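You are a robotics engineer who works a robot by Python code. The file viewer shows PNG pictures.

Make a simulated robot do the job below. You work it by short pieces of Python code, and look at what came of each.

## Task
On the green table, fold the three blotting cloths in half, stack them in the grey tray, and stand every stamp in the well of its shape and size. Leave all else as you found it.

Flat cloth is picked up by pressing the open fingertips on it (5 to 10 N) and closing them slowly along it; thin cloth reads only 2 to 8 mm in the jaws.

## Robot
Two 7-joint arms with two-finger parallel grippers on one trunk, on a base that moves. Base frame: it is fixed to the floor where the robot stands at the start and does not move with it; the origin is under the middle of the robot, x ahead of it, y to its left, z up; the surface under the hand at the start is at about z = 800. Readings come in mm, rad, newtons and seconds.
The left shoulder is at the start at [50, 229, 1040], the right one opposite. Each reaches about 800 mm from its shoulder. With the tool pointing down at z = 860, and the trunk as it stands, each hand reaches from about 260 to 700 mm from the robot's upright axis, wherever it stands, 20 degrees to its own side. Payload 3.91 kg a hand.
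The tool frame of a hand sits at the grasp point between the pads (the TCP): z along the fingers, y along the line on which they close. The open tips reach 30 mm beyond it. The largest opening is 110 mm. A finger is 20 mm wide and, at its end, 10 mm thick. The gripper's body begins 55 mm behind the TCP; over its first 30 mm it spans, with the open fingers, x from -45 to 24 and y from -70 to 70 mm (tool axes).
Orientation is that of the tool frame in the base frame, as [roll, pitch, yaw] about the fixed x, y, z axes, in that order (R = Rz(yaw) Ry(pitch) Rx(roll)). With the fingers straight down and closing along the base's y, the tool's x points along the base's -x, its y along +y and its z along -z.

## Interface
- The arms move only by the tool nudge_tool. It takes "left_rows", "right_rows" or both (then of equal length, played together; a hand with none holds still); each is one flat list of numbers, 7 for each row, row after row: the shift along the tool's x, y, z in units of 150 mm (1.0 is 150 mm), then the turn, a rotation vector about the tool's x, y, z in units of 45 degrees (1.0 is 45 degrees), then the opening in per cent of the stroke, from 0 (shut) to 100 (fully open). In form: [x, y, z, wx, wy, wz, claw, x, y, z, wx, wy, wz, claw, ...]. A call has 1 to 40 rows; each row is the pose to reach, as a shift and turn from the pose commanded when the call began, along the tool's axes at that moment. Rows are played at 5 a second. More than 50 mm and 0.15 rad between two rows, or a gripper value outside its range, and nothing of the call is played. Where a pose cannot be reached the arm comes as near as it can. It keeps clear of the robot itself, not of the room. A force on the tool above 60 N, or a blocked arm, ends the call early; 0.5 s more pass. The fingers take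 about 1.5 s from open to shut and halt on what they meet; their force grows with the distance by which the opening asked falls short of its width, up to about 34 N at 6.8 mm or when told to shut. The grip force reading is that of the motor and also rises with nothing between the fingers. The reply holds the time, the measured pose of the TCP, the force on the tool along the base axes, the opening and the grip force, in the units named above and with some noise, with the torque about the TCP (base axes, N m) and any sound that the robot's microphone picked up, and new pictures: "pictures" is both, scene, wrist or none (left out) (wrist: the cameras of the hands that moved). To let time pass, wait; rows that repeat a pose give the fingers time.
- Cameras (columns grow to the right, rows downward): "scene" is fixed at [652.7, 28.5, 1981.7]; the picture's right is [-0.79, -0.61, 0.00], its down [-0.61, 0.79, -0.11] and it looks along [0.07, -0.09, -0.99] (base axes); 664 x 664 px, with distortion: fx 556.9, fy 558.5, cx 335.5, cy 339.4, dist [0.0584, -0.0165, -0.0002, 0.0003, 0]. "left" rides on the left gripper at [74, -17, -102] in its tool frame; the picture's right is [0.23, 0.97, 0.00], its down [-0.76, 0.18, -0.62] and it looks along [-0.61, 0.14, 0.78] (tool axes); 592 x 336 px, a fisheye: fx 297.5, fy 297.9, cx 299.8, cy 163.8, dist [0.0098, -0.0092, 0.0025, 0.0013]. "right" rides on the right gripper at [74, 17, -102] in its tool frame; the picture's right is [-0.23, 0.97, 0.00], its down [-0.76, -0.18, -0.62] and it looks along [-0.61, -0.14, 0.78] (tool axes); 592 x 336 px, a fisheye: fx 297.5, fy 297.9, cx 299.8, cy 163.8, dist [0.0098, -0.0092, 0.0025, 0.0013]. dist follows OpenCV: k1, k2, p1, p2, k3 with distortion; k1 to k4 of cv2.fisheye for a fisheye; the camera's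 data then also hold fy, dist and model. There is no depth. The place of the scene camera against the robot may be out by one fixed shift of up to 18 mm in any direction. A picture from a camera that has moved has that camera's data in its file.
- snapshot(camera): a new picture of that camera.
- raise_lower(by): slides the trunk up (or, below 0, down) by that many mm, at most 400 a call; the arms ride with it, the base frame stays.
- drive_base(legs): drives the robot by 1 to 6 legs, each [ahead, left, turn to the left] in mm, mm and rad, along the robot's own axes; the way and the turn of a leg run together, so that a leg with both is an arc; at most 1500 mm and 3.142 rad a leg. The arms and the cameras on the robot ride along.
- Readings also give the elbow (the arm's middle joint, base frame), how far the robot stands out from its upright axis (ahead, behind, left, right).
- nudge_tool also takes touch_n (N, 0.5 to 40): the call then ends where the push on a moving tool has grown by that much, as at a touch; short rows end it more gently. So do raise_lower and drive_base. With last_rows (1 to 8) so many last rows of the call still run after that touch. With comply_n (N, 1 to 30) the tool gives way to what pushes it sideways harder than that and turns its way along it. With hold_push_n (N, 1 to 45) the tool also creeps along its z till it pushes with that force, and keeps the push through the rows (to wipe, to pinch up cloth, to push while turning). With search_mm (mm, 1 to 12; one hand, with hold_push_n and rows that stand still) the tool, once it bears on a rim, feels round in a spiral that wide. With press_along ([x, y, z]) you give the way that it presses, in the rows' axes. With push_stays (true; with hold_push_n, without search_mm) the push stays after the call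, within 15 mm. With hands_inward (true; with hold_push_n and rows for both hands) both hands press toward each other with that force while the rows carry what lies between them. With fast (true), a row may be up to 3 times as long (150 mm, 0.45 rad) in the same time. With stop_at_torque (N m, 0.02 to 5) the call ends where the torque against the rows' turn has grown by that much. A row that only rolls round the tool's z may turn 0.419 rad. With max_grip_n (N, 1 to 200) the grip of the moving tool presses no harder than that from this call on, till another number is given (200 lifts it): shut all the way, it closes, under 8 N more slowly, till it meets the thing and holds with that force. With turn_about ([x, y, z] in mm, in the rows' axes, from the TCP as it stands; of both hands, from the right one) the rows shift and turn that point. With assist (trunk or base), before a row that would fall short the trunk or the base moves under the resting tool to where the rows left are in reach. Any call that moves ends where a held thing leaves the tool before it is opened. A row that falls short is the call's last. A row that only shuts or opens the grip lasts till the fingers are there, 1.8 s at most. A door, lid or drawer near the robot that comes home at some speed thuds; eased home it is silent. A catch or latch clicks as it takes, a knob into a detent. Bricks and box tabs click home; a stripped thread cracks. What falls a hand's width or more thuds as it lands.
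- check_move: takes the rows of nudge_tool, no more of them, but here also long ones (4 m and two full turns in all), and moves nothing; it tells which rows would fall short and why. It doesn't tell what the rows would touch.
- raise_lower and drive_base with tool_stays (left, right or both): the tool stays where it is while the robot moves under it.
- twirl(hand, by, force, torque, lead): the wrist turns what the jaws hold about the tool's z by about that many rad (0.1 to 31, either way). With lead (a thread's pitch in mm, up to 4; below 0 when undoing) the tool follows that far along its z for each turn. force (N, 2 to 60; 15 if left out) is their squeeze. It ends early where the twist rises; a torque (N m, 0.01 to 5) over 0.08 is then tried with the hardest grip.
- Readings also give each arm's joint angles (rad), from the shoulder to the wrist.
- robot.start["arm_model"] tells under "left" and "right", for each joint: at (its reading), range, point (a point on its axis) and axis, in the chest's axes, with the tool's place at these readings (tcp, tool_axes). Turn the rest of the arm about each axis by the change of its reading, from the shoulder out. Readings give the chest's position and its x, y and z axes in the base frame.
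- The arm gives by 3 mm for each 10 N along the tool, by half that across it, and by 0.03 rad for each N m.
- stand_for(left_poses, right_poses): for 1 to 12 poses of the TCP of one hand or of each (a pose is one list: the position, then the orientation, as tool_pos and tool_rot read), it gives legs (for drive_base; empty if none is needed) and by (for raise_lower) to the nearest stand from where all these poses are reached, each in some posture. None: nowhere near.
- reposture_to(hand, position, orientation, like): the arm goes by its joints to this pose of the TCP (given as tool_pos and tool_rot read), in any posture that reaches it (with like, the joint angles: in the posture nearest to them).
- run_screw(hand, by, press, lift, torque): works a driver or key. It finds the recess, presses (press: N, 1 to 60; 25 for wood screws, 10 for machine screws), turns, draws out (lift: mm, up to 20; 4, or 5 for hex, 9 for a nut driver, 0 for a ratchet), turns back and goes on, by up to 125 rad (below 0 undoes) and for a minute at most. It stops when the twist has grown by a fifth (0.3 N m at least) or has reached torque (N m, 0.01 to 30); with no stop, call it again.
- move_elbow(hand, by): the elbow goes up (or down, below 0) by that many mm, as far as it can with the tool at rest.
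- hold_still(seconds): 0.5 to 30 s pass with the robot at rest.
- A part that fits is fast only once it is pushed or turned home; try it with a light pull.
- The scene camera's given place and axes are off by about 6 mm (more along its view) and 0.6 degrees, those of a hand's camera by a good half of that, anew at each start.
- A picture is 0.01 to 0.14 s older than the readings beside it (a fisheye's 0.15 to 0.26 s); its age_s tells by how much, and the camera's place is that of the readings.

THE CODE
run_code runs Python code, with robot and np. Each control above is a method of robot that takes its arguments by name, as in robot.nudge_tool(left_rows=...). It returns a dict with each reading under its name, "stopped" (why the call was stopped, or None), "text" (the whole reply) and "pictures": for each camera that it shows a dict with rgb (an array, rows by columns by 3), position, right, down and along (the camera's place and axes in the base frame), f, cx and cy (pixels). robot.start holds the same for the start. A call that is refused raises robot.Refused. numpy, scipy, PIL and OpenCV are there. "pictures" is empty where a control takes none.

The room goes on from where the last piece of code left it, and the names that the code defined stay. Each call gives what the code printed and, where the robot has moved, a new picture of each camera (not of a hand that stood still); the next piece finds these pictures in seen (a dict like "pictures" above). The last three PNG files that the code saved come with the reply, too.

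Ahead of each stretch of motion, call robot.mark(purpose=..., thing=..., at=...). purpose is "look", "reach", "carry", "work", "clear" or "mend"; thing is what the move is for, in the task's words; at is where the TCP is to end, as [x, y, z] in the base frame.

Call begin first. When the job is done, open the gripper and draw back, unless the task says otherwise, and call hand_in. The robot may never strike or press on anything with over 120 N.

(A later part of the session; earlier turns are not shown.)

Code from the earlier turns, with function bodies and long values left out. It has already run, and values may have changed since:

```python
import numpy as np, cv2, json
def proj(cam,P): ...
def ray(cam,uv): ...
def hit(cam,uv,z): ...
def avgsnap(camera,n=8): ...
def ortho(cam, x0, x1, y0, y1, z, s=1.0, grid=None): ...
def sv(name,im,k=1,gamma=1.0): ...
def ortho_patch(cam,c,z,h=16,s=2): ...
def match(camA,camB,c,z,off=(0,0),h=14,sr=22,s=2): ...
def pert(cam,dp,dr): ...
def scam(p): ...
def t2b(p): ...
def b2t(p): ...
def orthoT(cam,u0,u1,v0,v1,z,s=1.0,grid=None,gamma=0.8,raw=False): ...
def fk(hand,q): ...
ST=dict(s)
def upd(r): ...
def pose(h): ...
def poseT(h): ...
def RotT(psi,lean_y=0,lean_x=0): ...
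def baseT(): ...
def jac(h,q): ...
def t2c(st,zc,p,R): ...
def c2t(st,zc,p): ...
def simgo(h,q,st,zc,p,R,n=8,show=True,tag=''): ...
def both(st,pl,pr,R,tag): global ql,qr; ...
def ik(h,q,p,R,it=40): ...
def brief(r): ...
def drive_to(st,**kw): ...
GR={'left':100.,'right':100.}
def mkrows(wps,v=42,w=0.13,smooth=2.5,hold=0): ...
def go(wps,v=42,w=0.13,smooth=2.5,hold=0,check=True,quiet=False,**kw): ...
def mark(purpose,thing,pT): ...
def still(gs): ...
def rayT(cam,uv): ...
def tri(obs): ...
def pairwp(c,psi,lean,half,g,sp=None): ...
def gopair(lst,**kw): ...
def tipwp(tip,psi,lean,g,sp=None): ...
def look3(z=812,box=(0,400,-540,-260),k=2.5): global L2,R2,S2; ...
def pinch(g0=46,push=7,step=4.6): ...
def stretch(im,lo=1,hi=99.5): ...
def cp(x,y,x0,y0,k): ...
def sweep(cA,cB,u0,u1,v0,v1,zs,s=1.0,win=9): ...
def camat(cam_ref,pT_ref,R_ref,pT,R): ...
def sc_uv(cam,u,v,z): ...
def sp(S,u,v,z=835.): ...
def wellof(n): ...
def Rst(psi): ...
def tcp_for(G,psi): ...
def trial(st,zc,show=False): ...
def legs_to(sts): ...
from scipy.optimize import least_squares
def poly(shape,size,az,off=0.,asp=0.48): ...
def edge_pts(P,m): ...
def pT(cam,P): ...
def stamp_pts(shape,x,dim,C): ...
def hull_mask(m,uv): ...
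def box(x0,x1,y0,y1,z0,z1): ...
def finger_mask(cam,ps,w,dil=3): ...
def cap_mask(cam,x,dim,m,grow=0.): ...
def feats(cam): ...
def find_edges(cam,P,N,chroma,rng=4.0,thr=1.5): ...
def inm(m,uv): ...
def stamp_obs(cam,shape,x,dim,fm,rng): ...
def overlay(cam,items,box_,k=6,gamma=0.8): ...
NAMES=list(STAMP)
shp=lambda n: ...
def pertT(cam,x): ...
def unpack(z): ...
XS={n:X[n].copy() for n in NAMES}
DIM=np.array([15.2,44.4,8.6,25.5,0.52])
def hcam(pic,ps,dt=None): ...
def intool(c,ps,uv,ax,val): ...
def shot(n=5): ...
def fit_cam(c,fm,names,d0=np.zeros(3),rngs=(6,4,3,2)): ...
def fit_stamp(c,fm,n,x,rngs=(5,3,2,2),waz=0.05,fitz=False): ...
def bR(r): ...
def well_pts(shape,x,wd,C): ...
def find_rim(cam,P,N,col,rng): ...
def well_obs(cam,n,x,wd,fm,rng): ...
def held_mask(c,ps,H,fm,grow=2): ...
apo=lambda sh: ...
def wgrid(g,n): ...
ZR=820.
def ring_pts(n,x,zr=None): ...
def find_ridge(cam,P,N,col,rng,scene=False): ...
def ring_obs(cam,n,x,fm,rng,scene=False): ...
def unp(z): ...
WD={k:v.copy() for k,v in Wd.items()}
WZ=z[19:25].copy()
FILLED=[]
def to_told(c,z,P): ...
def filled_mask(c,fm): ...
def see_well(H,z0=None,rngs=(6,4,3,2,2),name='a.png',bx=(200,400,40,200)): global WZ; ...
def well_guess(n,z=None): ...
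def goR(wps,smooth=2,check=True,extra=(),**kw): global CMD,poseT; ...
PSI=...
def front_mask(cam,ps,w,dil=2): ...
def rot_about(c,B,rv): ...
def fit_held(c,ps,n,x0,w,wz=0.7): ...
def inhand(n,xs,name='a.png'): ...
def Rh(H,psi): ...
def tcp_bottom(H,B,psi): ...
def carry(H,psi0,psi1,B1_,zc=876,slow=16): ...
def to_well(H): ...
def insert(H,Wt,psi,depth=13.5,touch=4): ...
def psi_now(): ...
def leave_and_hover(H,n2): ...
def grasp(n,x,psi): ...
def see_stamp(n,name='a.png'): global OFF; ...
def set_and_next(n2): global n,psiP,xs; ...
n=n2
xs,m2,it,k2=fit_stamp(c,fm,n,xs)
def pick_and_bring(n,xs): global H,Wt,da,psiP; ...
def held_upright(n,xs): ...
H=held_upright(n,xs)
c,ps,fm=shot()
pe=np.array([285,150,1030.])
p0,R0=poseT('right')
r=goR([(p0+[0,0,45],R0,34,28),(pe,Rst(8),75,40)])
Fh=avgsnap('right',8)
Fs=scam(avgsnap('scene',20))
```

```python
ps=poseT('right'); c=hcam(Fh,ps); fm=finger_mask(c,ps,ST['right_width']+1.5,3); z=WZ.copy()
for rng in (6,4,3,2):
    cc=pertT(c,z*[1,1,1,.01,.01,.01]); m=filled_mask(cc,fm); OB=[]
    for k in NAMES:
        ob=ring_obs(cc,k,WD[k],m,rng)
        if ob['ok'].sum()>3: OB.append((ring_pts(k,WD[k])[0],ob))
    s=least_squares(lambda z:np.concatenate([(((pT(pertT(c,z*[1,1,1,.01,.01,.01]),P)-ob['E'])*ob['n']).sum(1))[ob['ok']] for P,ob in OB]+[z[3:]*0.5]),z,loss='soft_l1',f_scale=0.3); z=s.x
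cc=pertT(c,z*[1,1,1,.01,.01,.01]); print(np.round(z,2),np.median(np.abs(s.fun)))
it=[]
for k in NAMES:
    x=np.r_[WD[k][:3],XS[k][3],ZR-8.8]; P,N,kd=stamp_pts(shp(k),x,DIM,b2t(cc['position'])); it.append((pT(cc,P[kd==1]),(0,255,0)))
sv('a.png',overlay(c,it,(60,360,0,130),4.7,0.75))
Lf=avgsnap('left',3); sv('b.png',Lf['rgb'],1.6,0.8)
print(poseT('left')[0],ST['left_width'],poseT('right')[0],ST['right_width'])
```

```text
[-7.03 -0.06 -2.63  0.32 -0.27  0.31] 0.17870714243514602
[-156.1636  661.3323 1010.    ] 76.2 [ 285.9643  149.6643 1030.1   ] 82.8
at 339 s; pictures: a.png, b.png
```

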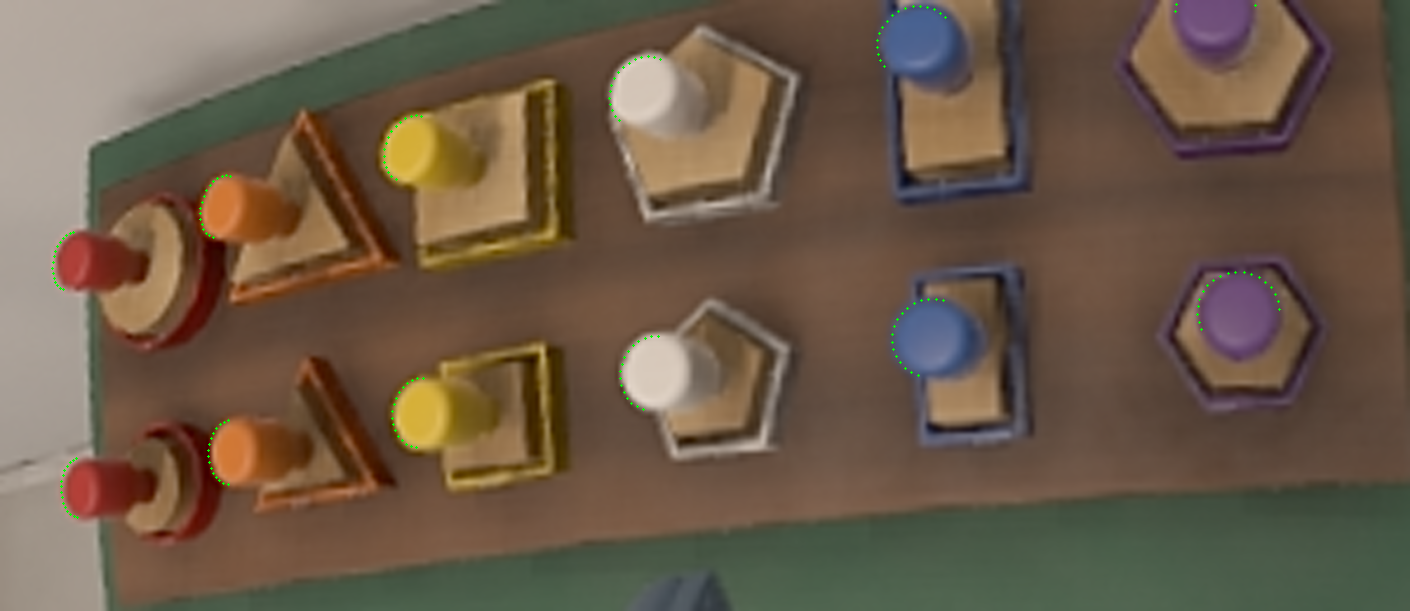

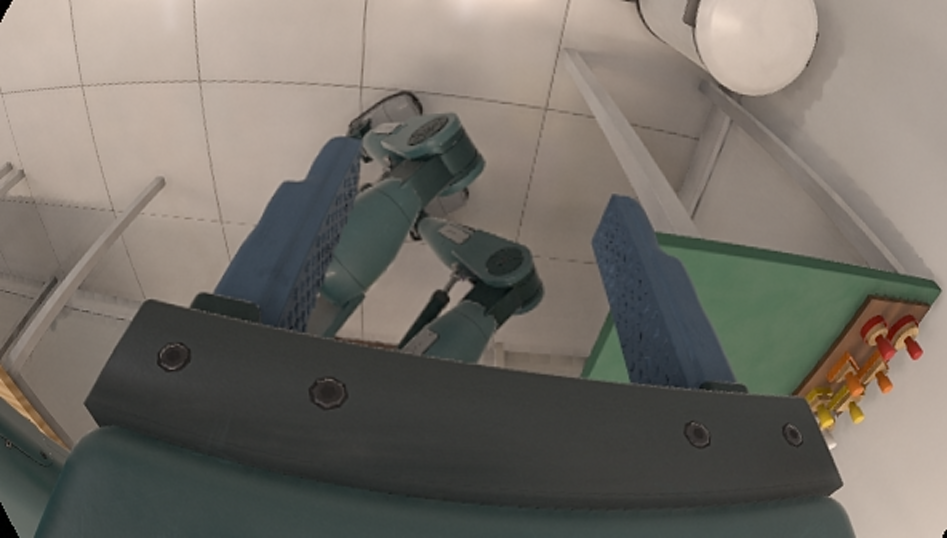

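Request:
hand_in()

```text
Handed in.
```

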